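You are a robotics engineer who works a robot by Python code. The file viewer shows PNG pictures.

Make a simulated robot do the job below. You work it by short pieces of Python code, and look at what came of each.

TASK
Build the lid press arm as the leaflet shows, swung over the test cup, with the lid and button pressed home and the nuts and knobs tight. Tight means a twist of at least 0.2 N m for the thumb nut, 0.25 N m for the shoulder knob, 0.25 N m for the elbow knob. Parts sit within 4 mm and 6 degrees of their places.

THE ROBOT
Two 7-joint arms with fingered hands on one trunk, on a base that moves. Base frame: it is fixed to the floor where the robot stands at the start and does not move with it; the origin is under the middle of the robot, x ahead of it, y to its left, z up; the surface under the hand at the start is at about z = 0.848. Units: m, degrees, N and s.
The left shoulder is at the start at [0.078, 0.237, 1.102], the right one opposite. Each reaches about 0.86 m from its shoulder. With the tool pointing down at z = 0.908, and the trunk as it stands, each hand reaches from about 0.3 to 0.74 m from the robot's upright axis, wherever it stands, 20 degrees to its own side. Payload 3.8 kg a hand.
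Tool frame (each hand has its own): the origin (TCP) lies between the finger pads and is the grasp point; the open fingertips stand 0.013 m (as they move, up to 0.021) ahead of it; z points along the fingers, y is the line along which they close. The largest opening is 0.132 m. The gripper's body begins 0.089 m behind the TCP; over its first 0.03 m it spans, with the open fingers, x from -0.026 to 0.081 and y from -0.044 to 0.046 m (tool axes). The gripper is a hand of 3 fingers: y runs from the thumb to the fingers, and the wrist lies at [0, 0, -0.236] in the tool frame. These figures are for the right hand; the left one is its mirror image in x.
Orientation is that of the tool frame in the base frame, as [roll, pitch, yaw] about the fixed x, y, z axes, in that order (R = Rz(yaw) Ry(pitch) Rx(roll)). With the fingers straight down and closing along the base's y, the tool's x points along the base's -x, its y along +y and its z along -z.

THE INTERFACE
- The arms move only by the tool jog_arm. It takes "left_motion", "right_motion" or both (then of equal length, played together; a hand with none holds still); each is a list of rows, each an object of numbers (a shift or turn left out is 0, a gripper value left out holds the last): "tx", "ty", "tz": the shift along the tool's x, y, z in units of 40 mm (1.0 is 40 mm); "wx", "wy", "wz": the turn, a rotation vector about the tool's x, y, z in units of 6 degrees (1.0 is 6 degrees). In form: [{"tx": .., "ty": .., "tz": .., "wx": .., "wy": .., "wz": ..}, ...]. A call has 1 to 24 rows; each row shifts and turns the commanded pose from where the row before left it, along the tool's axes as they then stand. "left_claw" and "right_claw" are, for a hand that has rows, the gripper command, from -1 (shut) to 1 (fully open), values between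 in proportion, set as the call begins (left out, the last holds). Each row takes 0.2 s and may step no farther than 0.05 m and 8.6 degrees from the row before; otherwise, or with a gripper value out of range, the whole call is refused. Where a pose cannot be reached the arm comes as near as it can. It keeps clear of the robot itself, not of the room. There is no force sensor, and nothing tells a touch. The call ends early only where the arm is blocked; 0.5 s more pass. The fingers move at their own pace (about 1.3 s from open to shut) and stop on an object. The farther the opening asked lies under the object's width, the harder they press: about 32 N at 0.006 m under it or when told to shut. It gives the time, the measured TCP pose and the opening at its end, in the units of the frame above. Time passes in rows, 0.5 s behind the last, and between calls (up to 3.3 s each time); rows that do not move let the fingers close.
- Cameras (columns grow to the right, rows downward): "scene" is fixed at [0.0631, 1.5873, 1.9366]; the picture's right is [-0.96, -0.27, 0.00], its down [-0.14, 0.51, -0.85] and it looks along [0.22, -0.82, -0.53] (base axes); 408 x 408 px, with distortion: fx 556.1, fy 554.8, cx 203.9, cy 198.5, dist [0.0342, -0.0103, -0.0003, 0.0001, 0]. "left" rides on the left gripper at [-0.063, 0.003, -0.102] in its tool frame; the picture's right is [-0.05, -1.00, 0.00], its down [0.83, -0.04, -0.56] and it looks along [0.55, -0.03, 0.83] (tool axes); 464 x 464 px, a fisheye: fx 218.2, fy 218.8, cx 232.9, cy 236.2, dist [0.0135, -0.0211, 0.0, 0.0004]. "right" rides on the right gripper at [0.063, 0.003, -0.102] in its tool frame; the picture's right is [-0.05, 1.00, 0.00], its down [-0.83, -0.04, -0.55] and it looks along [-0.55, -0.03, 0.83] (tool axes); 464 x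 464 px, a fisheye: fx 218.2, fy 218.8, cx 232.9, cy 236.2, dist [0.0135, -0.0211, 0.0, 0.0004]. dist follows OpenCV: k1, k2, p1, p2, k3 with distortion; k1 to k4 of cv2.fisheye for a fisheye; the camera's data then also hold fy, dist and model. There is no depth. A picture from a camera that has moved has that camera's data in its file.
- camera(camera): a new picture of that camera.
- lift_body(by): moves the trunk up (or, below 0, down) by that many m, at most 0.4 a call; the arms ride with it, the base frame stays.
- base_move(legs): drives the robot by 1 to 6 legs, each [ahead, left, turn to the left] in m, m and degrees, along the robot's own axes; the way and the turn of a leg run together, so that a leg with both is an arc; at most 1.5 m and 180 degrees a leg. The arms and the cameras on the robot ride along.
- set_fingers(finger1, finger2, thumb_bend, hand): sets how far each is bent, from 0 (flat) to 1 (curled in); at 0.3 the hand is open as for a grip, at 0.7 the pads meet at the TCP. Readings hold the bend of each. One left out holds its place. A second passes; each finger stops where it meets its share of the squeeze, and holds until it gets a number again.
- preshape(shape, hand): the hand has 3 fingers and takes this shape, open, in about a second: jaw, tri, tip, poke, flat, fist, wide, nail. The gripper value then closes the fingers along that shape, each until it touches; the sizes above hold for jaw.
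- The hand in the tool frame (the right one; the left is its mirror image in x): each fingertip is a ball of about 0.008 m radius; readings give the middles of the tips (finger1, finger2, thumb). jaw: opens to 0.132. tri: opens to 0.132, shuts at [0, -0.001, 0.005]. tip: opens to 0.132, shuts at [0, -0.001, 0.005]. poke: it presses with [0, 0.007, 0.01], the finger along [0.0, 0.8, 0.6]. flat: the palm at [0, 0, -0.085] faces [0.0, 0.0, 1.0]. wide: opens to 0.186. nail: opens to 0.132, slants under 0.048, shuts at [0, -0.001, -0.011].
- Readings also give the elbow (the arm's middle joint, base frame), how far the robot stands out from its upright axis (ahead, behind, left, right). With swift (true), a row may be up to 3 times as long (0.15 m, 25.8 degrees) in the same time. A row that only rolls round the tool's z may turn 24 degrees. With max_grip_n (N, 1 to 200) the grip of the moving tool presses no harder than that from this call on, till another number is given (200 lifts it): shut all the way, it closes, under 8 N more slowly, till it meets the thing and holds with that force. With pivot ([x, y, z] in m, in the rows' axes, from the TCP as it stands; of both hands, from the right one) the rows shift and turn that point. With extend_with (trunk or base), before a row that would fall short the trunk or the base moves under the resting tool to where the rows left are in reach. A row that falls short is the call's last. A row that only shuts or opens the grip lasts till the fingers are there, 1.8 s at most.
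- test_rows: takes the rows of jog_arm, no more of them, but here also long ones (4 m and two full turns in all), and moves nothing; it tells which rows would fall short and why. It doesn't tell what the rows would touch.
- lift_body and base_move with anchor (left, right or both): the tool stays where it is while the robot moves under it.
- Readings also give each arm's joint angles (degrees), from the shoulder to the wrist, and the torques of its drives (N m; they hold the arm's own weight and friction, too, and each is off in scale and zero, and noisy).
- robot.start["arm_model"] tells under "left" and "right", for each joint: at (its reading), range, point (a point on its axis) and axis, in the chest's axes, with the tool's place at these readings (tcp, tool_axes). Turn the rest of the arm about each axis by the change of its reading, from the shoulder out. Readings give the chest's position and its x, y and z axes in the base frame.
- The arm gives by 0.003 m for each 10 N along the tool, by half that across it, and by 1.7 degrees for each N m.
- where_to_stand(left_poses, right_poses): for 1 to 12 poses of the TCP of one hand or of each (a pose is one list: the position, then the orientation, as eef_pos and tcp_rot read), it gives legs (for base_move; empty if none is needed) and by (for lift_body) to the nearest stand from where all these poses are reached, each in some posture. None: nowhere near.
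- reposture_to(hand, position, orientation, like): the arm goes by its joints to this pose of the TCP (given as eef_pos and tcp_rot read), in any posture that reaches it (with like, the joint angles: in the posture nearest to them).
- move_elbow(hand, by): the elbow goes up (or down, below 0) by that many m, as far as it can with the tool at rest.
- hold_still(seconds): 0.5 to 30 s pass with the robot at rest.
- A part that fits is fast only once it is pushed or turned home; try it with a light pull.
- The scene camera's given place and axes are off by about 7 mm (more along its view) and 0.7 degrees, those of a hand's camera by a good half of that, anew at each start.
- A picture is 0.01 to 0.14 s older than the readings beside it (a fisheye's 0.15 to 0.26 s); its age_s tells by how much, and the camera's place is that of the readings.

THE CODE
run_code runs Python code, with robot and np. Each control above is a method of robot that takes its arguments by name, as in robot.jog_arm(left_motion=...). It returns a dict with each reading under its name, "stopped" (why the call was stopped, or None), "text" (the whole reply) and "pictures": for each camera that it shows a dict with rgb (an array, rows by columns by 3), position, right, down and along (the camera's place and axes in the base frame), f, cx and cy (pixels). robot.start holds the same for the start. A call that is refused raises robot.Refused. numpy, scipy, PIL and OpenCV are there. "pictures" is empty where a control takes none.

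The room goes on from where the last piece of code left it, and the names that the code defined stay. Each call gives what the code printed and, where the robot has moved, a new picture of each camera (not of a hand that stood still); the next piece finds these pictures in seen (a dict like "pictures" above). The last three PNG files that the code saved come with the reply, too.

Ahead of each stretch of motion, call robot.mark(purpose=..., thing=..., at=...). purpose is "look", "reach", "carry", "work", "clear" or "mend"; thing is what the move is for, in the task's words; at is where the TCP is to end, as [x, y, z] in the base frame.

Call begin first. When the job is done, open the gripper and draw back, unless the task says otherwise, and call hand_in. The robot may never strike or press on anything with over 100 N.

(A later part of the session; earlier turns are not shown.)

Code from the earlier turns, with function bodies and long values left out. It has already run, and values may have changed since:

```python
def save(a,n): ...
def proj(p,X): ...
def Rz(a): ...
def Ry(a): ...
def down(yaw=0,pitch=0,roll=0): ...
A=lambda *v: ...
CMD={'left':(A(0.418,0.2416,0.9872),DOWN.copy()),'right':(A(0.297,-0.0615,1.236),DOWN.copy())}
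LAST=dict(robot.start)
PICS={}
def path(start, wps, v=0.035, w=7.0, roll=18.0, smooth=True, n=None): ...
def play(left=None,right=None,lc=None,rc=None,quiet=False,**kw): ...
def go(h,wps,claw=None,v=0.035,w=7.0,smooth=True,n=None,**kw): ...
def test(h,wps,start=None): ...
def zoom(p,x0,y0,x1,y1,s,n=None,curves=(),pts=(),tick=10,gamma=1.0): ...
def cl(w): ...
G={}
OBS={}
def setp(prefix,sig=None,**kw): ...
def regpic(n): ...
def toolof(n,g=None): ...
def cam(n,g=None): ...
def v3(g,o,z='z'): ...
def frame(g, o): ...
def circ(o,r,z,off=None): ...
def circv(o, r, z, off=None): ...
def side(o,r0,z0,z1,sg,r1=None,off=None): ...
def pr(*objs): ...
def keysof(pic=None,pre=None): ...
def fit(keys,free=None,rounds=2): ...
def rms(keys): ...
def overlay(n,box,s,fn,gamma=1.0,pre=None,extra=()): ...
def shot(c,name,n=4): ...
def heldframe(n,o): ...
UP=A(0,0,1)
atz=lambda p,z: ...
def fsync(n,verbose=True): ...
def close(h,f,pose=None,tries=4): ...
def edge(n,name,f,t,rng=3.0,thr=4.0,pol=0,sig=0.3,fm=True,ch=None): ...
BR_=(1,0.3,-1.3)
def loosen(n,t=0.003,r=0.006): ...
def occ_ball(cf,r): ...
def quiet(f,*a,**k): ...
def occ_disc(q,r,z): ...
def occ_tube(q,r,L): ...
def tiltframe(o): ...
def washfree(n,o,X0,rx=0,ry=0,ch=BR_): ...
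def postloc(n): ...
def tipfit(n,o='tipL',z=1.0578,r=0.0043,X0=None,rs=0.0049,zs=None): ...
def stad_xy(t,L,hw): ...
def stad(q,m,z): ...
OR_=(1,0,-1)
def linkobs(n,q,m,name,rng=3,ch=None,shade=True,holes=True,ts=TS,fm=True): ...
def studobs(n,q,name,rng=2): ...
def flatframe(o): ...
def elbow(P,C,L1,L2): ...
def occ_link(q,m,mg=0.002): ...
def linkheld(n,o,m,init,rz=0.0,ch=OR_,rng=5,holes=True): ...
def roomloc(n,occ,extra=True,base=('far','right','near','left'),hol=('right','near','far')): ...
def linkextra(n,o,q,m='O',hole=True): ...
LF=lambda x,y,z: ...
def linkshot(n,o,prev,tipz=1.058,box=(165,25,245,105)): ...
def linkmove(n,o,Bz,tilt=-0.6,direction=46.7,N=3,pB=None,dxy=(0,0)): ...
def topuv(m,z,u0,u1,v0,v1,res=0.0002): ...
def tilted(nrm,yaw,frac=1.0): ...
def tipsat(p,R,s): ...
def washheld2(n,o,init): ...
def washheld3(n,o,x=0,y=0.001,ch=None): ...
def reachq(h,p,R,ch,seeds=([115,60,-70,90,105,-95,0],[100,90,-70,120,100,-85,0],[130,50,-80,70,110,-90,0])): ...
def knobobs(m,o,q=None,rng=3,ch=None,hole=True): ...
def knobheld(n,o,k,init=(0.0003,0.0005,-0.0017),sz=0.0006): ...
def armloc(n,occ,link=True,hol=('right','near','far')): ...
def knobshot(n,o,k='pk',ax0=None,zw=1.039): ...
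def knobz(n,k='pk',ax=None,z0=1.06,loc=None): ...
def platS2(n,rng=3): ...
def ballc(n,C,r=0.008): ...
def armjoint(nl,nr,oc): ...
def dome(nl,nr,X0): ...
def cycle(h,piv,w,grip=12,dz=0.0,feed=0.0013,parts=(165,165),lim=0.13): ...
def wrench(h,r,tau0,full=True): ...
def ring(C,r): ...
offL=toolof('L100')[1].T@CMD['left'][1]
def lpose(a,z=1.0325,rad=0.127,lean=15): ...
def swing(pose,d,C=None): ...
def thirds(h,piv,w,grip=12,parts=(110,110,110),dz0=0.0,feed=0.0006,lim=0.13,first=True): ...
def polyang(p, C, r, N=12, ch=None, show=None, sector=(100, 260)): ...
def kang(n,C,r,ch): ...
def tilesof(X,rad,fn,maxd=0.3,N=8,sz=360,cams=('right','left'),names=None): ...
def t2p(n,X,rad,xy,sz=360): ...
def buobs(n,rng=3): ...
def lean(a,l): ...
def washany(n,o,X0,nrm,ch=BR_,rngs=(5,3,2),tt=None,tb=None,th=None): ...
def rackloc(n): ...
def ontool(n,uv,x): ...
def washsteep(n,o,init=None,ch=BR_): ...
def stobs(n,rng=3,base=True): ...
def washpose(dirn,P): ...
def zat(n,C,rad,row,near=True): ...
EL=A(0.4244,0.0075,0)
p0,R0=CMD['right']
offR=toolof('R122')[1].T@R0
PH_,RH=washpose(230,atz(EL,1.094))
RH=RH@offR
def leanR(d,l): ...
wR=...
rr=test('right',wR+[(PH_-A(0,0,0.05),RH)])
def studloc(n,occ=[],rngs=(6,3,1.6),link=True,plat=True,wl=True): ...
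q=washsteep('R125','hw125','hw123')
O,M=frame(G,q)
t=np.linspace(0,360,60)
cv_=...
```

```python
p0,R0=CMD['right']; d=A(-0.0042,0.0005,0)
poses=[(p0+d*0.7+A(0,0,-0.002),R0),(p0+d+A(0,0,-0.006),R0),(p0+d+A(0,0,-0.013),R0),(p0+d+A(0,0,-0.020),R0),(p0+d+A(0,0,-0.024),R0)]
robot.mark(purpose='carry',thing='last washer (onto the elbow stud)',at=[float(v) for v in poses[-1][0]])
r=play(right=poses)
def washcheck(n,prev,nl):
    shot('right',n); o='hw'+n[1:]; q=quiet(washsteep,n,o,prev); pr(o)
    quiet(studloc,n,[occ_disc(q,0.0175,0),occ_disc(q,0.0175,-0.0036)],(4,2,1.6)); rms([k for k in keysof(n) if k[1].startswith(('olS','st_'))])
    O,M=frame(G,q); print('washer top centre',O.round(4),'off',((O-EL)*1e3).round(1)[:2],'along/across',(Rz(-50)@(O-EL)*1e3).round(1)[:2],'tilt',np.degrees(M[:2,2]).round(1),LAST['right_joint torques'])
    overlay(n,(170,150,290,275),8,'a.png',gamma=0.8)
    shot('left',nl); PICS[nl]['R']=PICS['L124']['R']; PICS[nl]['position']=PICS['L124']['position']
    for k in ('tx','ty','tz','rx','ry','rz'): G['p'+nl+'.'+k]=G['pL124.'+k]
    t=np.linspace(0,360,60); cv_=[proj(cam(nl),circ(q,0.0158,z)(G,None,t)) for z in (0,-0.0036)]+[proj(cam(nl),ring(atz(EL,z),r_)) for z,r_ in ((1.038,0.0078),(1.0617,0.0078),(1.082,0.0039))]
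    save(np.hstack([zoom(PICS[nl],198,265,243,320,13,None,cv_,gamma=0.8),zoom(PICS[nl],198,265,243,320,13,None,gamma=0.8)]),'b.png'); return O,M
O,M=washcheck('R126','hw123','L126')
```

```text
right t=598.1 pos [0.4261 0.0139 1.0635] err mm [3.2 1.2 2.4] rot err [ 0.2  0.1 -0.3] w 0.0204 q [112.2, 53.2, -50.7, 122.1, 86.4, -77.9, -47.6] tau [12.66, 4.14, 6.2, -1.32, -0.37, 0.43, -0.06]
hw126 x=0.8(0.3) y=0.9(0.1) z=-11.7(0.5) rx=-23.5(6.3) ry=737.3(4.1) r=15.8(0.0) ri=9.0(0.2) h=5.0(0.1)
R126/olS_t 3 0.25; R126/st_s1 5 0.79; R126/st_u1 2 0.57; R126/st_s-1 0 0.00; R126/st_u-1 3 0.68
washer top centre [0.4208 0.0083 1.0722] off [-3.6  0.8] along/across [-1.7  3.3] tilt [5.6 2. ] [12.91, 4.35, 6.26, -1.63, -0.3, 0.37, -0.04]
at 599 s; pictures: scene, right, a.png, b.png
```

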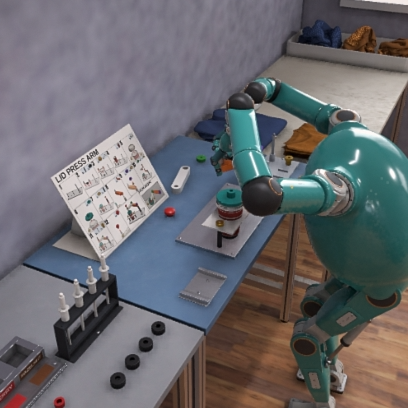

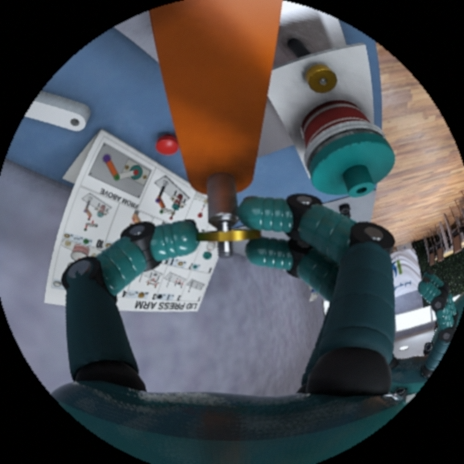

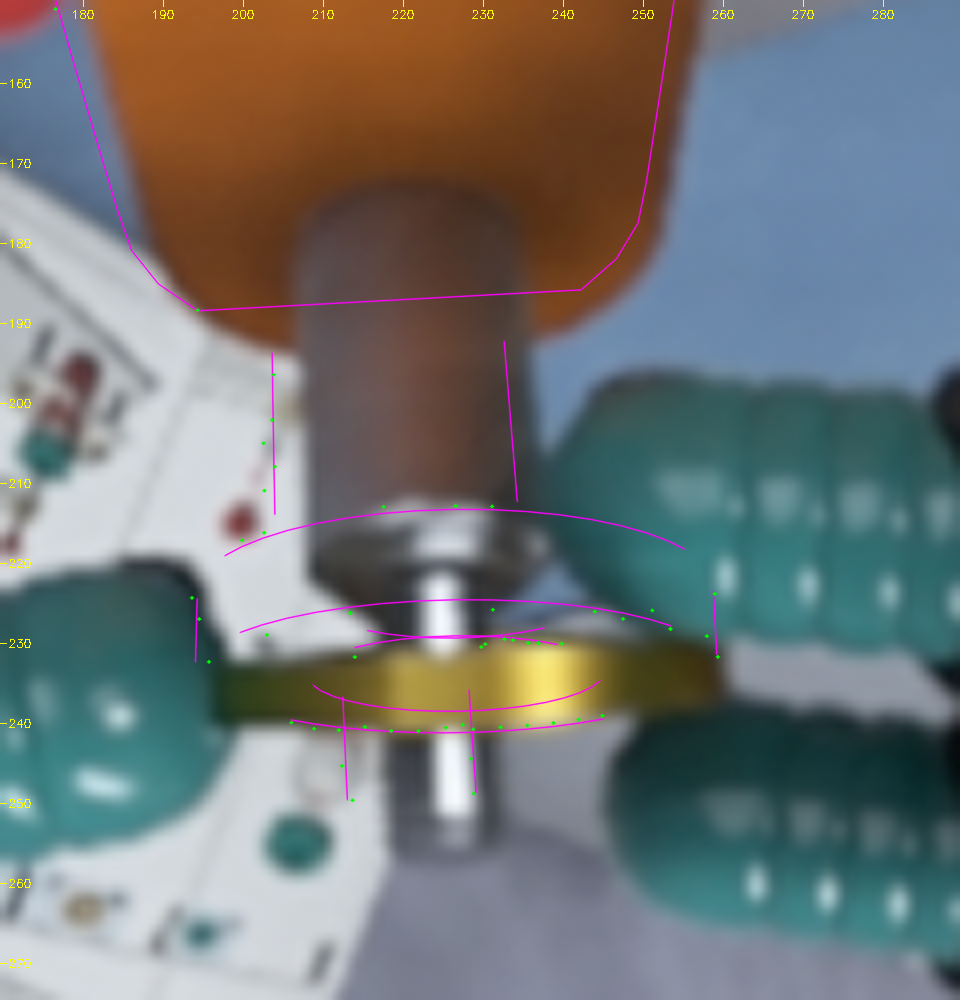

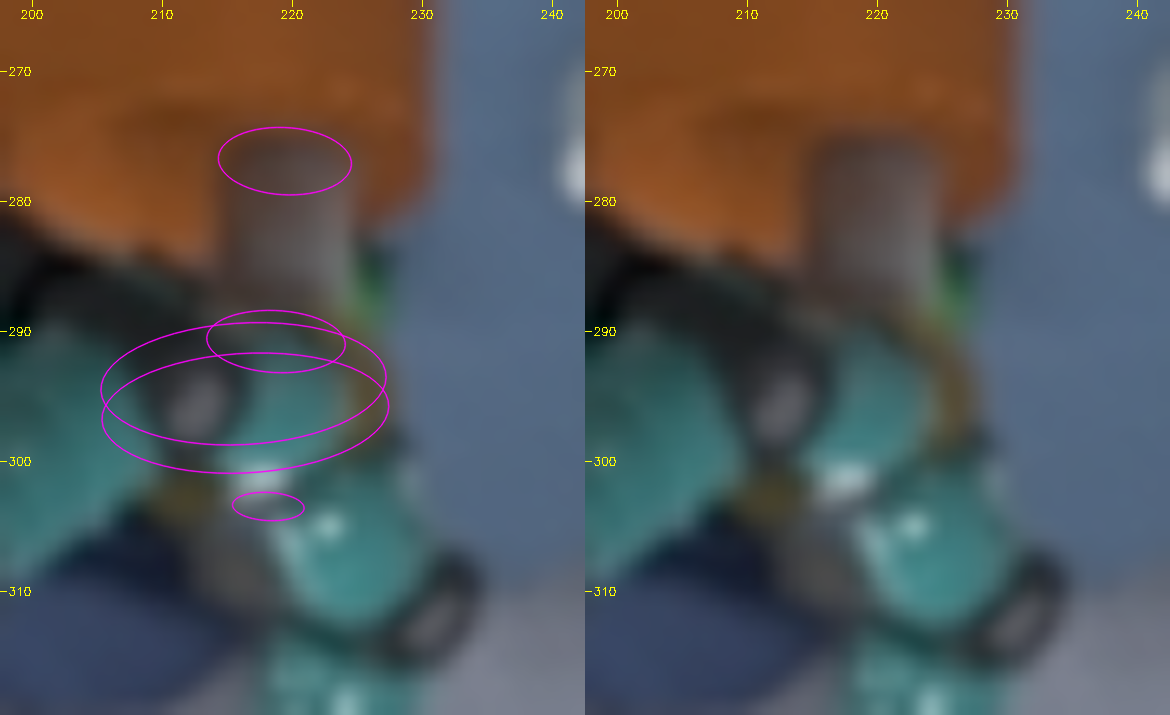

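```python
p0,R0=CMD['right']; d=A(0.0026,0.0,-0.0015)
r=play(right=[(p0+d*0.6,R0),(p0+d,R0)],quiet=True)
shot('right','R127'); a=zoom(PICS['R127'],170,150,290,275,5,None,gamma=0.8)
robot.mark(purpose='clear',thing='last washer (let it drop over the shoulder)',at=[float(v) for v in CMD['right'][0]])
r=play(right=[CMD['right']]*3,rc=cl(0.046))
shot('right','R128'); b=zoom(PICS['R128'],170,150,290,275,5,None,gamma=0.8); save(np.hstack([a,b]),'a.png')
shot('left','L128'); zoom(PICS['L128'],190,255,250,320,12,'b.png',gamma=0.8)
```

```text
right t=602.6 pos [0.4284 0.0123 1.062 ] err mm [ 2.9 -0.4  2.4] rot err [ 0.2  0.1 -0.3] w 0.0475 q [111.9, 53.1, -50.7, 121.6, 86.3, -77.8, -48.1] tau [12.84, 4.51, 6.36, -1.45, -0.27, 0.35, -0.02]
at 603 s; pictures: scene, right, a.png, b.png
```

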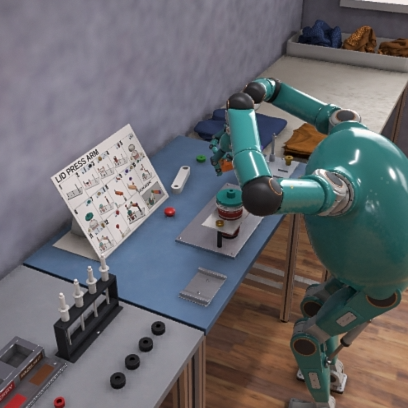

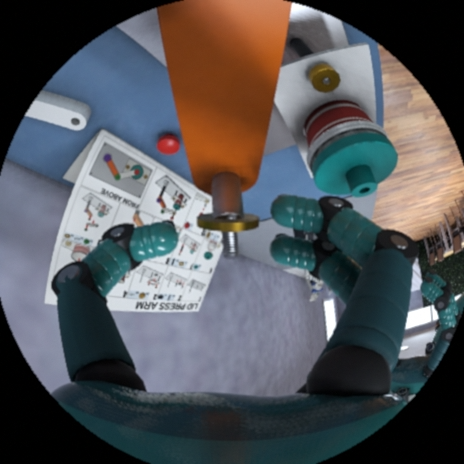

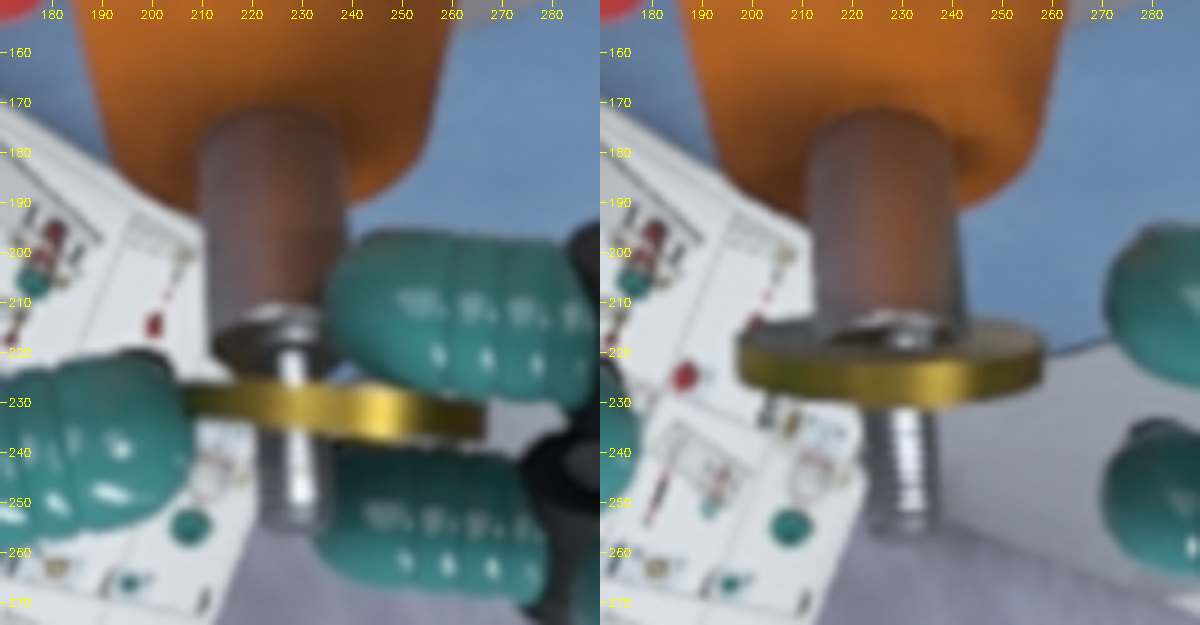

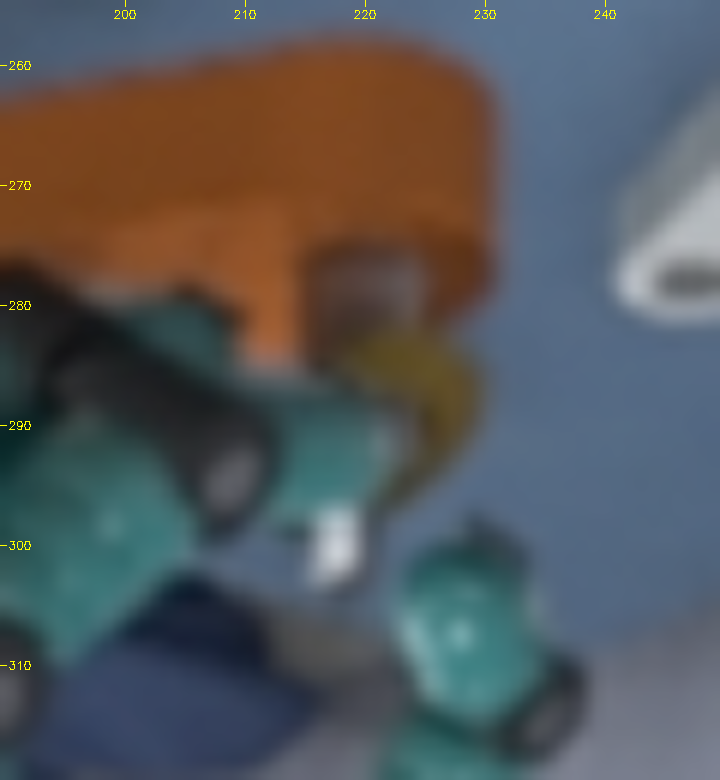

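```python
def seedpose(n,prev):
    # start the picture's pose from an earlier fitted one plus the commanded shift
    regpic(n); p1,T1=toolof(prev); want=p1+(PICS[n]['cmd'][0]-PICS[prev]['cmd'][0])
    for k in ('tx','ty','tz'): G['p'+n+'.'+k]=0
    for k in ('rx','ry','rz'): G['p'+n+'.'+k]=G['p'+prev+'.'+k]
    d=want-toolof(n)[0]
    for k,v in zip(('tx','ty','tz'),d): G['p'+n+'.'+k]=v
seedpose('R128','R125'); ocw=[occ_ball(lambda:atz(EL,1.063),0.0175)]
studloc('R128',ocw,(4,2,1.6)); p,T_=toolof('R128'); print(p.round(4),(p-CMD['right'][0])*1e3)
n='R128'; o='w7'; nrm=Rz(50)@Ry(28)@UP; ax=np.cross(UP,nrm); ax=ax/np.linalg.norm(ax)*np.arccos(nrm[2])
setp(o,x=(EL[0]+0.001,0.002),y=(EL[1]+0.001,0.002),z=(1.0645,0.003),rx=(ax[0],0.3),ry=(ax[1],0.3),r=(0.0158,0.00003),ri=(0.0084,0.0001),h=(0.0035,0.0001)); tiltframe(o); PICS[n]['occ']=[]
for r_ in (5,3,2):
    edge(n,o+'_t',circv(o,o+'.r',0),np.arange(-75,76,7.),rng=r_,ch=BR_,fm=False)
    edge(n,o+'_b',circv(o,o+'.r',lambda g:-g[o+'.h']),np.arange(-75,76,7.),rng=min(r_,3),ch=BR_,fm=False)
    edge(n,o+'_f',circv(o,o+'.r',lambda g:-g[o+'.h']),np.r_[np.arange(100,141,7.),np.arange(220,261,7.)],rng=min(r_,3),fm=False,sig=0.5)
    for sg in (1,-1): edge(n,o+'_s%d'%sg,side(o,o+'.r',lambda g:-g[o+'.h'],0,sg),np.linspace(0.1,0.9,4),rng=r_,fm=False)
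    fit(keysof(n,o+'_'),free=[o+'.'],rounds=2)
rms(keysof(n,o+'_')); O,M=frame(G,o); print('top centre',O.round(4),'along/across',(Rz(-50)@(O-EL)*1e3).round(1),'normal along/across',(Rz(-50)@M[:,2]).round(3))
print('tips',[(Rz(-50)@(p+T_@A(*t)-EL)*1e3).round(1) for t in LAST['right_fingertips']])
overlay(n,(180,160,280,265),9,'a.png',gamma=0.7,extra=[ring(atz(EL,z),r_) for z,r_ in ((1.0617,0.0078),(1.0638,0.0063),(1.082,0.0039))])
```

```text
R128/olS_t 29 0.45; R128/wl_t 16 0.10; R128/wl_b 13 0.44; R128/wl_h 24 0.28; R128/wl_g 0 0.00; R128/st_u1 5 0.62; R128/st_u-1 5 0.55; R128/platS_h 24 0.90; R128/platS_ht 12 0.52; R128/platS_hb 12 0.97; R128/platS_o 14 0.18
pR128 tx=1.7(0.1) ty=-1.3(0.2) tz=-0.5(0.1) rx=2.6(0.8) ry=-3.3(0.7) rz=-1.9(0.6)
[0.4301 0.0117 1.0624] [ 4.5561 -1.0027  2.8275]
R128/w7_t 22 0.50; R128/w7_b 20 0.27; R128/w7_f 12 0.56; R128/w7_s1 4 0.12; R128/w7_s-1 4 0.24
top centre [0.4266 0.0095 1.0639] along/across [   3.    -0.4 1063.9] normal along/across [ 0.563 -0.105  0.82 ]
tips [array([  -8.6,   29.1, 1064.5]), array([   9.5,   28.8, 1079.2]), array([   0.6,  -34.2, 1070.6])]
at 603 s; pictures: a.png
```

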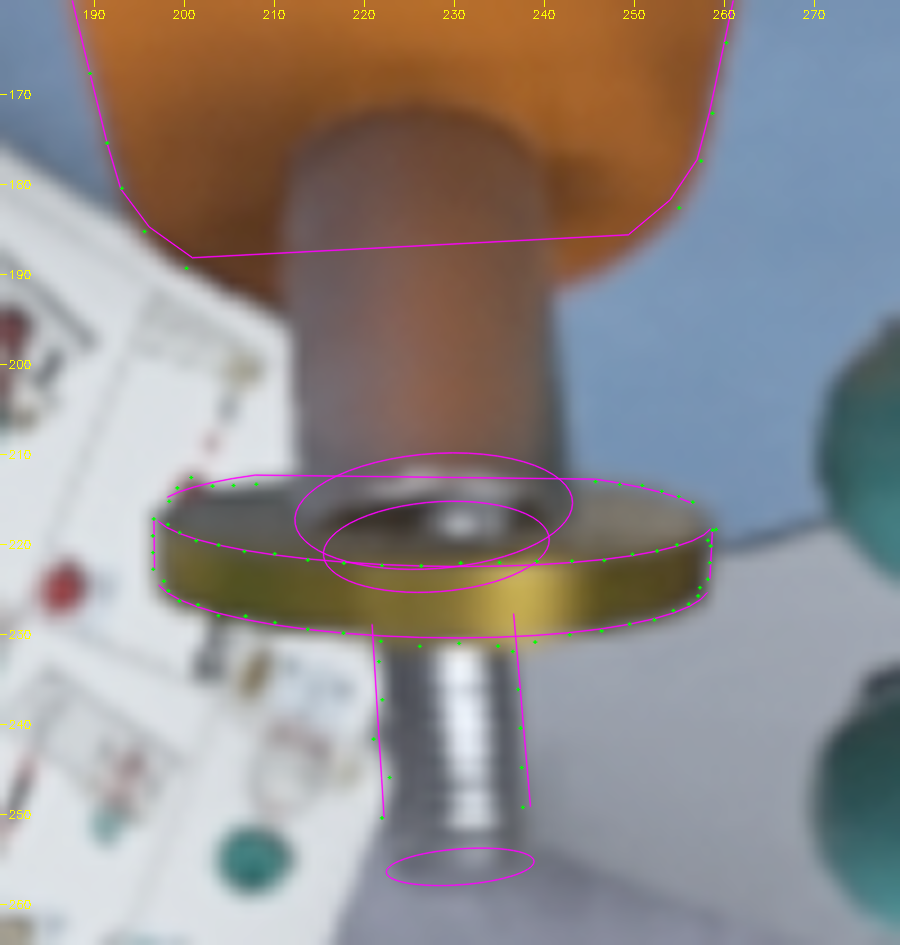

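```python
fsync('R128'); fsync('L124')
O7,M7=frame(G,'w7'); W7=O7-M7[:,2]*0.0018; d7=np.degrees(np.arctan2(M7[1,2],M7[0,2])); l7=np.degrees(np.arccos(M7[2,2])); print(W7.round(4),d7,l7)
RL=lean(d7,l7)@offL; PL=W7-lean(d7,l7)@A(0,0.001,0.0045)
pr_,Rr_=CMD['right']; pl,Rl=CMD['left']
Ow,Mw=frame(G,'wl'); aw=np.degrees(G['wl.a']); SG=0.042; Pg=Ow+Mw[:,0]*SG; Rg=down(aw)@offR
wR=[(pr_-Rr_[:,2]*0.06,Rr_,0.022),(A(0.47,-0.10,1.11),leanR(195,20)),(A(0.57,-0.14,1.02),leanR(140,5)),(atz(Pg,0.925),Rg)]
wL=[(A(0.40,0.15,1.125),lean(90,22)@offL),(PL-RL[:,2]*0.075,RL),(PL-RL[:,2]*0.035,RL,0.012)]
test('right',wR+[(atz(Pg,0.857),Rg)]); test('left',wL+[(PL,RL),(atz(EL,1.072),down(d7)),(atz(EL,1.056),down(d7))])
psR=path(CMD['right'],wR,w=8); psL=path(CMD['left'],wL,w=6,n=len(psR)); print(len(psR),len(psL),[round(float(np.linalg.norm(a[0]-b[0])),3) for a,b in zip(psR,psL)])
```

```text
sync R128 true-cmd [ 4.56 -1.    2.83] [ 0.43 -0.37 -0.48]
sync L124 true-cmd [-0.44  0.74  2.13] [ 0.51 -0.34 -0.44]
[0.4258 0.0089 1.0624] 39.455387524035146 34.915134063353115
every row is in reach
right fingertips at the last pose, as now bent (base frame): [[0.648, -0.118, 0.865], [0.649, -0.142, 0.866], [0.585, -0.133, 0.868]]
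every row is in reach
left fingertips at the last pose, as now bent (base frame): [[0.41, 0.041, 1.05], [0.392, 0.026, 1.05], [0.447, -0.023, 1.051]]
22 22 [0.201, 0.195, 0.192, 0.199, 0.209, 0.219, 0.227, 0.235, 0.236, 0.236, 0.236, 0.238, 0.241, 0.245, 0.25, 0.252, 0.253, 0.259, 0.267, 0.275, 0.284, 0.289]
at 603 s; pictures: scene
```

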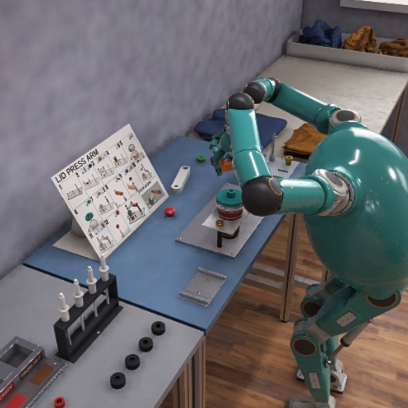

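```python
robot.mark(purpose='mend',thing='washer hanging on the stud shoulder (left hand); the right goes to the white link',at=[float(v) for v in wL[-1][0]])
r=play(left=psL,right=psR,lc=cl(0.044))
shot('left','L129'); ocw=[occ_ball(lambda:atz(EL,1.063),0.0175)]
zoom(PICS['L129'],150,120,310,280,6,'b.png',gamma=0.8)
```

```text
left t=608.1 pos [0.4433 0.0208 1.0936] err mm [-0.7 -1.8 -1.1] rot err [ 0.3  0.2 -0.5] w 0.0435 q [125.6, 56.7, -73.9, 80.6, -38.6, 96.2, 14.3] tau [16.83, 3.66, 5.65, -0.55, 0.5, -0.21, 0.11]
right t=608.1 pos [ 0.6176 -0.1332  0.9231] err mm [-2.4 -1.3 -1.9] rot err [ 0.4  0.3 -0.4] w 0.0475 q [113.8, 35.8, -70.3, 53.7, 90.7, -95.7, 35.7] tau [18.59, 5.04, 5.27, -0.08, 0.01, -0.15, -0.06]
at 609 s; pictures: scene, right, left, b.png
```

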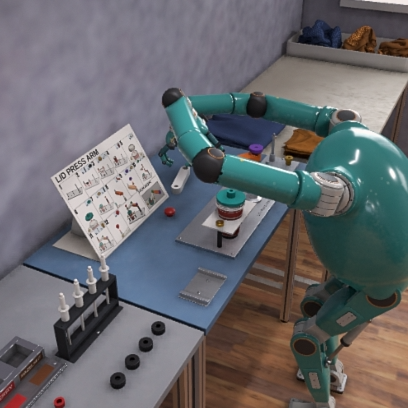

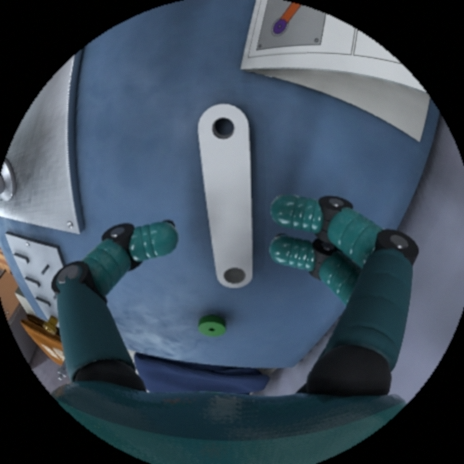

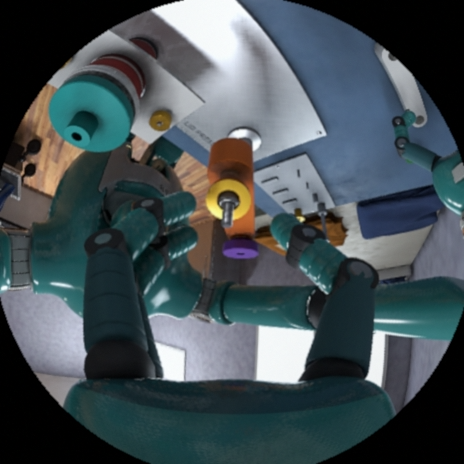

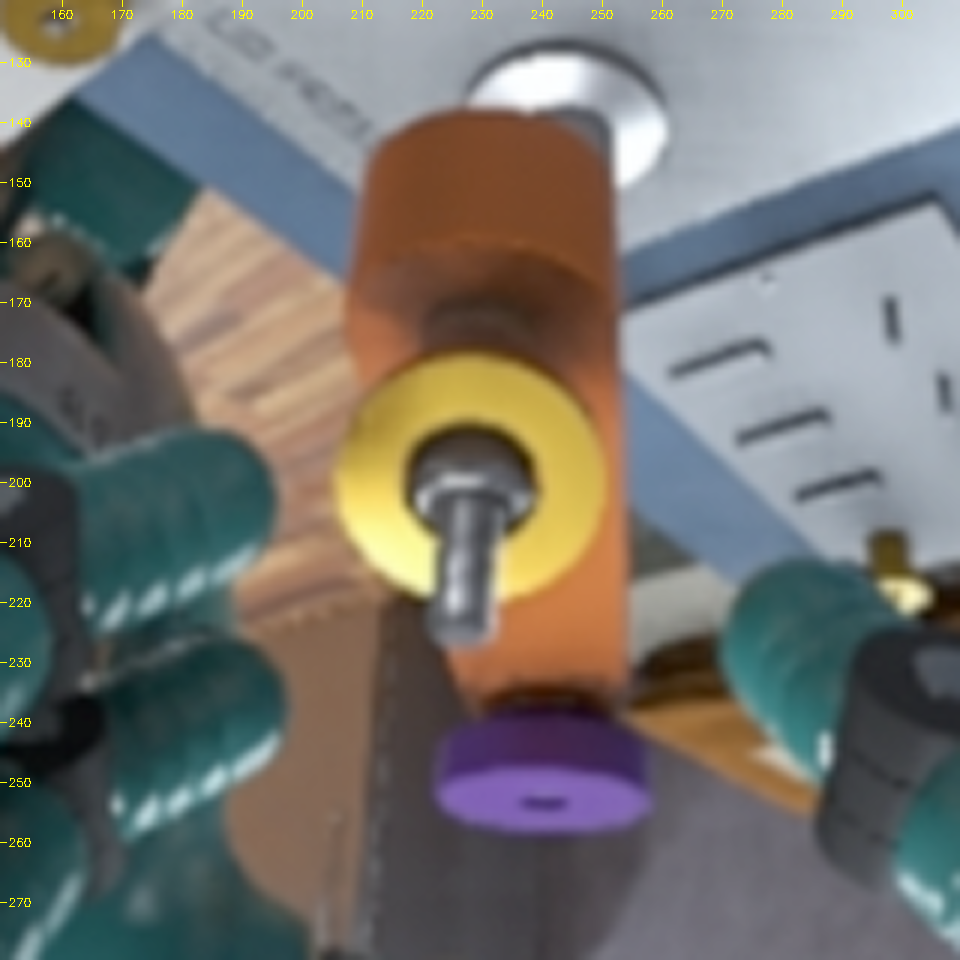

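```python
def leftloc(n,occ,rngs=(5,2.5,1.6)):
    quiet(roomloc,n,occ+[occ_link('olS','O'),occ_tube('post@',0.019,0.2),occ_disc('platS',0.05,0.997),occ_disc('cupS',0.049,0.976)],extra=False,hol=('right','far'))
    for r_ in rngs:
        PICS[n]['occ']=occ; linkobs(n,'olS','O','olS',rng=r_,ch=OR_,holes=False,shade=False); PICS[n]['occ']=[]
        for sg in (1,-1): edge(n,'st_u%d'%sg,side('st','st.rt',1.072,1.080,sg),np.linspace(0,1,6),rng=min(r_,2.5),fm=False,sig=0.5)
        fit([k for k in keysof(n) if k[1].startswith(('olS','st_','base','holS','rack'))],free=['p'+n+'.'],rounds=2)
    rms([k for k in keysof(n) if k[1].startswith(('olS','st_','base','holS','rack'))]); pr('p'+n); print('tcp',toolof(n)[0].round(4),'true-cmd',((toolof(n)[0]-CMD[PICS[n]['cam']][0])*1e3).round(1))
leftloc('L129',ocw); n='L129'; o='w7'; PICS[n]['occ']=[]
for r_ in (3,1.6):
    edge(n,o+'_t',circv(o,o+'.r',0),np.r_[np.arange(60,160,8.),np.arange(204,301,8.)],rng=r_,ch=(0,1,-1),fm=False)
    edge(n,o+'_h',circ(o,o+'.ri',0),np.arange(0,360,12.),rng=r_,ch=BR_,fm=False)
    fit(keysof(n,o+'_')+keysof('R128',o+'_'),free=[o+'.'],rounds=2)
rms(keysof(n,o+'_')+keysof('R128',o+'_')); O7,M7=frame(G,'w7'); W7=O7-M7[:,2]*0.0018; d7=np.degrees(np.arctan2(M7[1,2],M7[0,2])); l7=np.degrees(np.arccos(M7[2,2])); print(W7.round(4),d7,l7)
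p,T_=toolof(n); print('mid in tool',(T_.T@(W7-p)*1e3).round(1),(T_.T@M7[:,2]).round(3),LAST['left_fingertips'])
overlay(n,(180,125,285,265),7,'a.png',gamma=0.9)
```

```text
L129/base_far 39 0.30; L129/base_right 42 0.14; L129/base_near 13 0.15; L129/holS_right 46 0.58; L129/holS_far 26 0.43; L129/rack_far 40 0.10; L129/rack_left 33 0.42; L129/olS_t 3 0.26; L129/olS_b 31 0.39; L129/st_u1 5 0.37; L129/st_u-1 6 1.09
pL129 tx=2.3(0.2) ty=-0.7(0.1) tz=0.1(0.2) rx=-1.3(0.5) ry=7.1(0.6) rz=-0.4(0.5)
tcp [0.4466 0.0203 1.0941] true-cmd [ 2.6 -2.2 -0.6]
L129/w7_t 24 0.42; L129/w7_h 27 0.53; R128/w7_t 22 0.45; R128/w7_b 20 0.35; R128/w7_f 12 0.64; R128/w7_s1 4 0.09; R128/w7_s-1 4 0.37
[0.4262 0.0091 1.0622] 39.22350768416639 35.24713337161353
mid in tool [ 0.2  3.8 39.3] [ 0.003  0.01  -1.   ] [[-0.0117, 0.0297, 0.0053], [0.0126, 0.0291, 0.0049], [-0.0003, -0.0307, 0.0045]]
at 609 s; pictures: a.png
```

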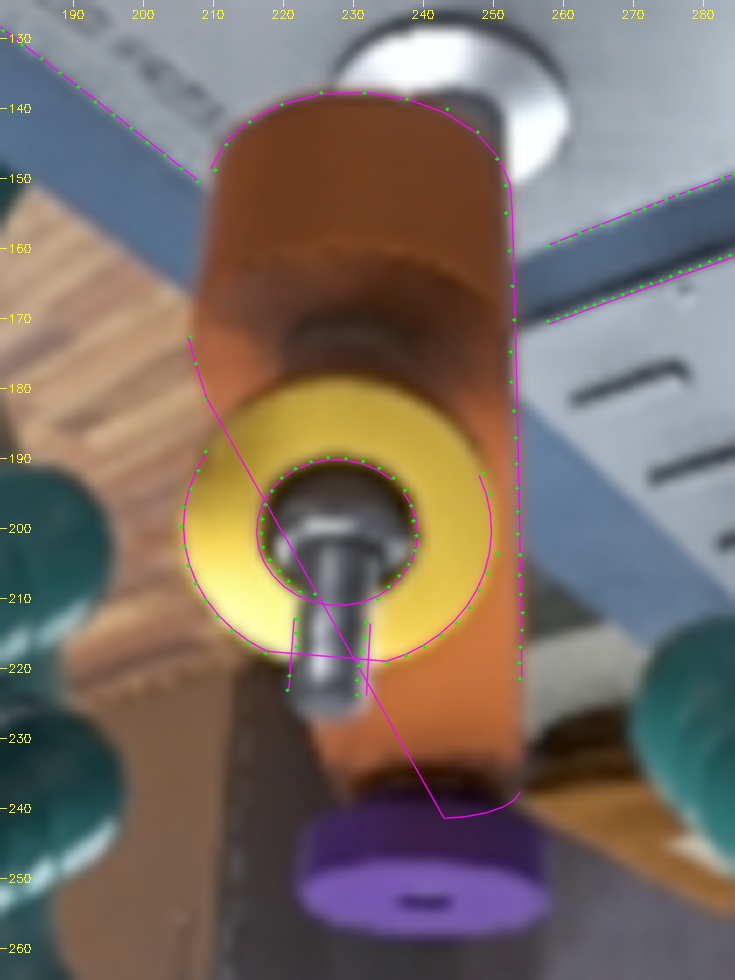

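```python
fsync('L129'); p0,RL=CMD['left']; d=T_@A(0.0002,0.0028,0.0346)
poses=[(p0+T_@A(0.0002,0.002,0.008),RL),(p0+T_@A(0.0002,0.0028,0.019),RL),(p0+T_@A(0.0002,0.0028,0.029),RL),(p0+d,RL)]
robot.mark(purpose='mend',thing='washer hanging on the stud shoulder',at=[float(v) for v in p0+d])
r=play(left=poses)
shot('left','L130'); seedpose('L130','L129'); leftloc('L130',ocw,(3,1.6)); p,T_=toolof('L130'); e=T_.T@(W7-p); print('mid in tool',(e*1e3).round(1))
zoom(PICS['L130'],150,150,310,290,6,'b.png',[proj(cam('L130'),circ('w7',0.0158,0)(G,None,np.linspace(0,360,60)))],gamma=0.8)
if np.abs(e-A(0,0.001,0.0047)).max()<0.0016:
    r=close('left',6); shot('left','L131'); zoom(PICS['L131'],150,150,310,290,6,'a.png',gamma=0.8)
```

```text
sync L129 true-cmd [ 2.57 -2.23 -0.63] [ 0.24  0.54 -0.55]
left t=609.9 pos [0.4254 0.0097 1.0656] err mm [-3.5 -0.3 -0.4] rot err [ 0.3  0.2 -0.4] w 0.0435 q [123.1, 57.7, -74.0, 87.7, -39.9, 90.6, 16.4] tau [16.43, 3.25, 5.39, -1.83, 0.47, -0.14, -0.05]
L130/base_far 36 0.33; L130/base_right 42 0.24; L130/base_near 13 0.16; L130/holS_right 48 0.56; L130/holS_far 21 0.35; L130/rack_far 40 0.14; L130/rack_left 33 0.45; L130/olS_t 20 0.52; L130/olS_b 11 0.40; L130/st_u1 6 0.68; L130/st_u-1 6 1.16
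pL130 tx=1.7(0.1) ty=-0.4(0.1) tz=0.2(0.2) rx=-2.1(0.4) ry=5.5(0.5) rz=-1.8(0.5)
tcp [0.4284 0.0107 1.0657] true-cmd [-0.5  0.7 -0.3]
mid in tool [0.2 0.1 4.5]
left t=613.2 pos [0.4255 0.0099 1.0657] err mm [-3.4 -0.1 -0.3] rot err [ 0.3  0.3 -0.4] w 0.0245 q [123.1, 57.8, -74.0, 87.7, -39.9, 90.6, 16.4] tau [16.02, 3.26, 5.34, -1.4, 0.4, 0.21, 0.04]
tips [[-0.0115, 0.02, 0.0048], [0.0119, 0.0194, 0.0049], [-0.0005, -0.0215, 0.0034]]
at 613 s; pictures: scene, left, b.png, a.png
```

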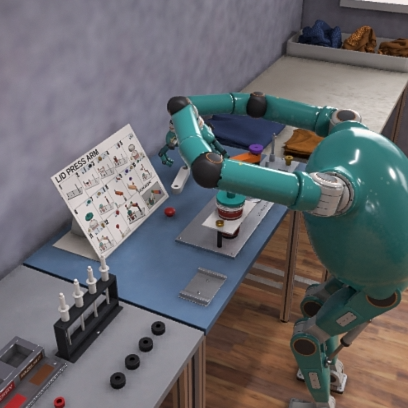

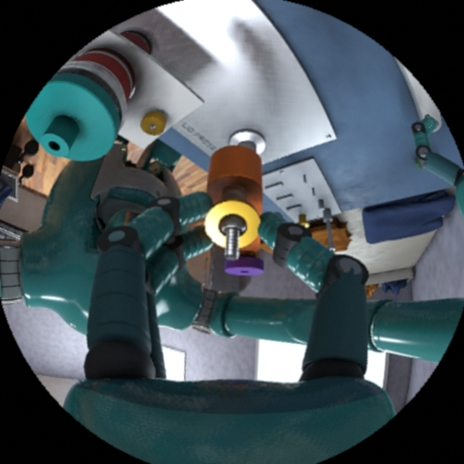

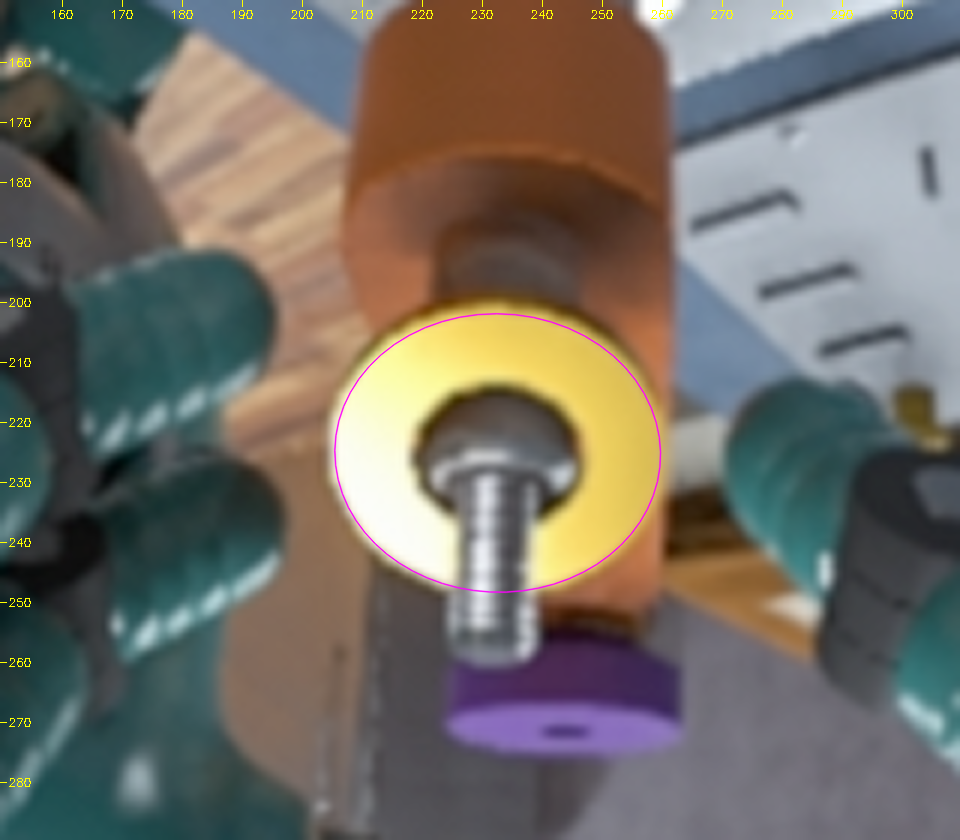

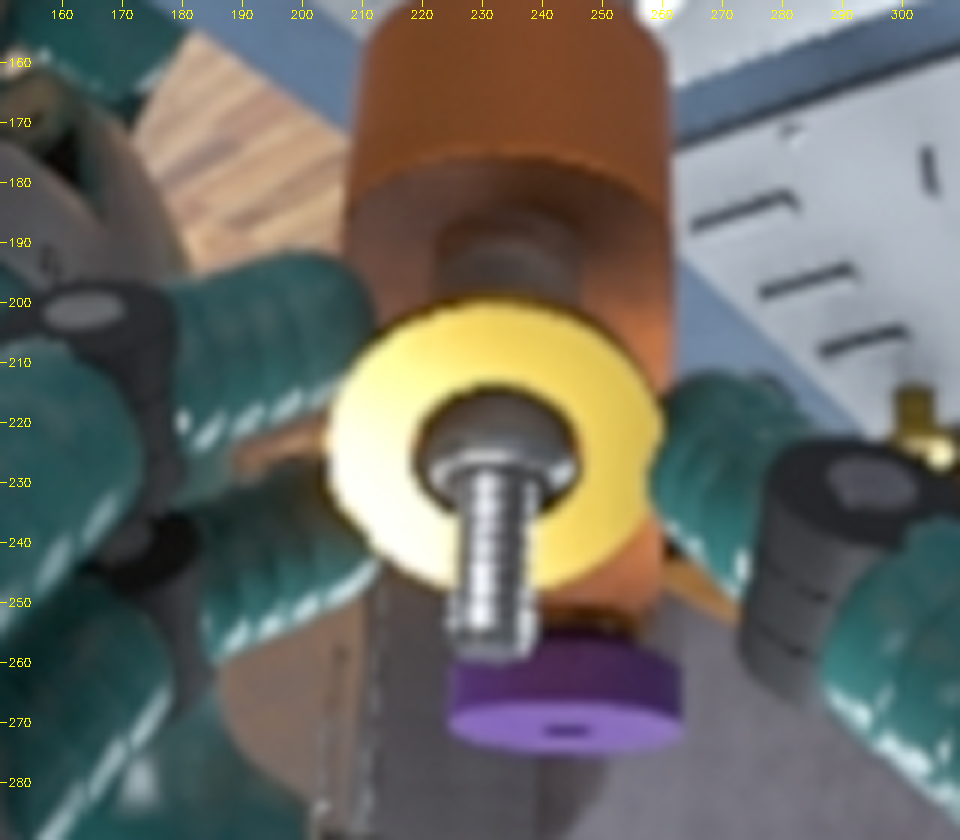

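```python
fsync('L130'); p,T_=toolof('L130'); wt=T_.T@(W7-p); offL2=T_.T@CMD['left'][1]; Mi=T_.T@M7
dv=A(np.cos(np.radians(d7)),np.sin(np.radians(d7)),0); e0=W7-atz(EL,W7[2]); print(e0*1e3)
poses=[]
for th,fr,z in ((31.5,0.95,1.0633),(26,0.9,1.0646),(20,0.78,1.066),(14,0.58,1.0673),(8,0.33,1.0684),(3,0.1,1.069),(0,0,1.0692)):
    Rt=Rz(d7)@Ry(th-l7)@Rz(-d7)@T_; poses.append((atz(EL+e0*fr,z)-Rt@wt,Rt@offL2))
robot.mark(purpose='mend',thing='washer (level it and slide it down the stud)',at=[float(v) for v in poses[-1][0]])
r=play(left=poses)
shot('left','L132'); print(LAST['left_fingertips']); zoom(PICS['L132'],170,160,300,290,7,'a.png',gamma=0.8)
```

```text
sync L130 true-cmd [-0.49  0.7  -0.28] [ 0.18  0.51 -0.57]
[1.7633 1.5886 0.    ]
left t=614.9 pos [0.4233 0.0076 1.0737] err mm [-1.4  0.1 -0. ] rot err [ 0.2 -0.1 -0.2] w 0.0239 q [139.4, 51.8, -80.5, 98.9, -60.5, 94.2, 32.6] tau [14.51, 2.59, 4.88, -2.47, -0.13, 0.01, 0.04]
[[-0.0123, 0.0202, 0.0049], [0.0119, 0.0194, 0.0049], [-0.0005, -0.0215, 0.0034]]
at 615 s; pictures: scene, left, a.png
```

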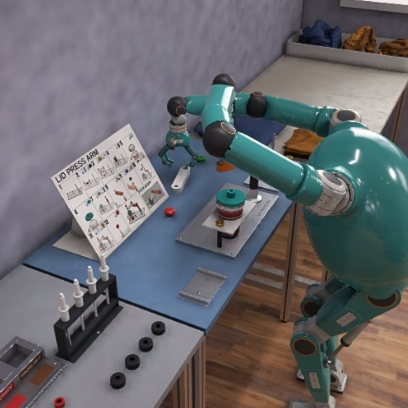

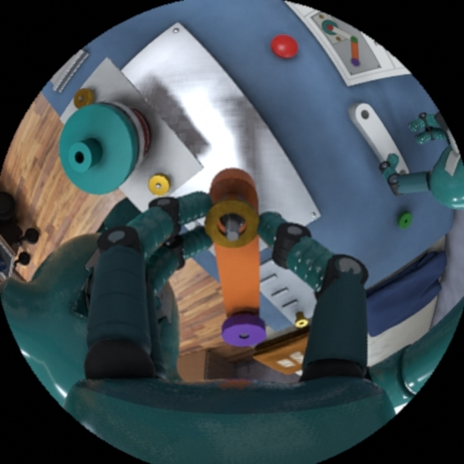

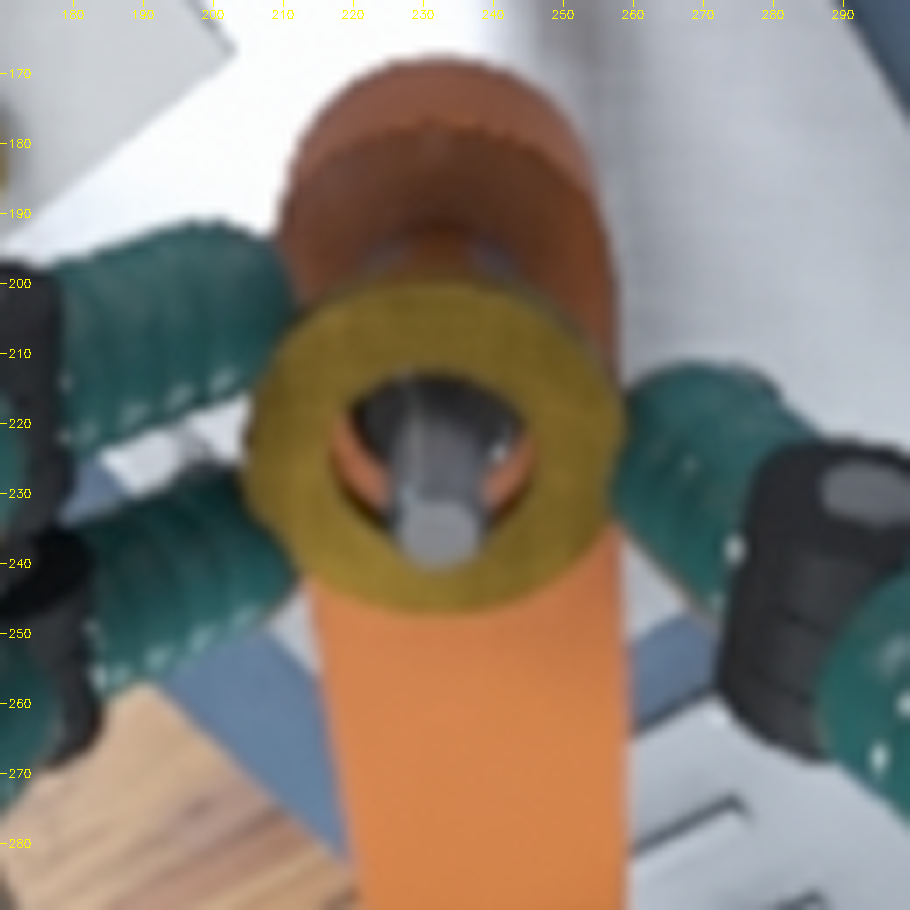

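```python
def washflat(n,o,init=(0,0.001,0.0028),ch=None):
    for k in keysof(n,o+'_'): del OBS[k]
    setp(o,x=(init[0],0.002),y=(init[1],0.002),z=(init[2],0.0008),rx=(0,0.05),ry=(0,0.05),r=(0.0158,0.00005),ri=(0.0084,0.0002),h=(0.0035,0.0002)); q=heldframe(n,o)
    for r_ in (3,1.6):
        edge(n,o+'_t',circv(q,o+'.r',-0.0002),np.arange(135,226,7.),rng=r_,ch=(1,-1.3,0) if ch is None else ch,fm=False)
        edge(n,o+'_s',circv(q,o+'.r',-0.0005),np.r_[np.arange(80,101,7.),np.arange(260,281,7.)],rng=r_,ch=(1,0,-1),fm=False)
        edge(n,o+'_n',circv(q,o+'.r',0),np.arange(-45,46,7.),rng=min(r_,2),ch=(0,1,-1),fm=False,sig=0.5)
        edge(n,o+'_h',circv(q,o+'.ri',0),np.r_[np.arange(-130,131,10.)],rng=r_,ch=(0,1,-1),fm=False)
        fit(keysof(n,o+'_'),free=[o+'.'],rounds=2)
    rms(keysof(n,o+'_')); pr(o); return q
n='L132'; q=washflat(n,'hw132'); ocw=[occ_disc(q,0.0175,0),occ_disc(q,0.0175,-0.0036)]; leftloc(n,ocw)
O,M=frame(G,q); print('washer',O.round(4),'along/across',(Rz(-d7)@(O-EL)*1e3).round(2),'tilt',np.degrees(Rz(-d7)@M[:,2])[:2].round(1))
setp('tipE',x=(EL[0],0.002),y=(EL[1],0.002),z=(1.0815,0.0001),r=(0.0031,0.0004)); PICS[n]['occ']=[]
edge(n,'tipE_t',circv('tipE','tipE.r','tipE.z'),np.arange(0,360,15.),rng=2.5,fm=False,ch=(0,0,1)); fit(keysof(n,'tipE'),free=['tipE.'],rounds=3); pr('tipE'); print('vs tip',(Rz(-d7)@(O-v3(G,'tipE'))*1e3).round(2))
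overlay(n,(190,160,275,260),9,'a.png',extra=[ring(atz(EL,z),r_) for z,r_ in ((1.0617,0.0078),(1.038,0.0078))])
```

```text
L132/hw132_t 11 0.30; L132/hw132_s 6 0.62; L132/hw132_n 13 0.50; L132/hw132_h 26 0.40
hw132 x=-0.0(0.3) y=0.9(0.1) z=3.7(0.5) rx=16.1(14.3) ry=51.1(10.9) r=15.8(0.0) ri=8.4(0.1) h=3.5(0.0)
L132/base_far 60 0.42; L132/base_right 16 0.35; L132/base_left 31 0.10; L132/holS_right 31 0.39; L132/holS_far 45 0.67; L132/rack_left 7 0.11; L132/olS_t 33 0.45; L132/olS_b 10 0.30; L132/st_u1 5 1.05; L132/st_u-1 4 0.70
pL132 tx=1.7(0.1) ty=-0.6(0.1) tz=1.2(0.2) rx=0.2(0.5) ry=3.7(0.8) rz=3.6(0.6)
tcp [0.4246 0.008  1.0747] true-cmd [-0.   0.5  1. ]
washer [0.4241 0.0087 1.0711] along/across [   0.51    1.12 1071.09] tilt [3. 1.]
tipE x=424.2(0.1) y=7.9(0.1) z=1081.5(0.1) r=3.1(0.1)
vs tip [  0.36   0.68 -10.41]
at 615 s; pictures: a.png
```

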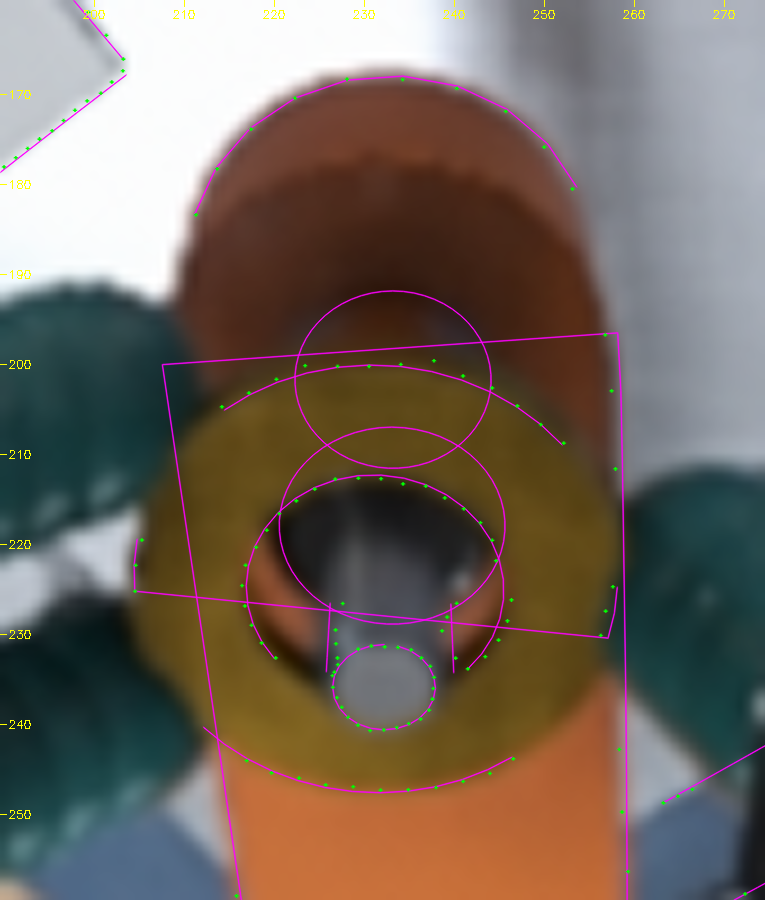

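```python
p0,RL=CMD['left']; d=Rz(d7)@A(-0.0004,-0.0008,0); RL2=Rz(d7)@Ry(-1.5)@Rz(-d7)@RL
poses=[(p0+d+A(0,0,-z),RL2) for z in (0.0015,0.004,0.006,0.008,0.010)]
r=play(left=poses)
shot('left','L133'); q=washflat('L133','hw133',(G['hw132.x'],G['hw132.y'],G['hw132.z'])); overlay('L133',(190,160,275,275),8,'a.png')
```

```text
left t=616.8 pos [0.4228 0.007  1.0639] err mm [-2.1  0.4  0.2] rot err [-0.1  0.1 -0.4] w 0.024 q [139.2, 51.5, -82.1, 100.5, -61.7, 92.6, 33.4] tau [14.76, 3.22, 5.67, -2.31, 0.05, -0.25, 0.03]
L133/hw133_t 12 0.54; L133/hw133_s 6 0.64; L133/hw133_n 11 0.55; L133/hw133_h 27 0.19
hw133 x=0.4(0.3) y=0.7(0.1) z=4.4(0.5) rx=27.7(14.5) ry=78.1(11.9) r=15.8(0.0) ri=8.4(0.1) h=3.5(0.0)
at 617 s; pictures: scene, left, a.png
```

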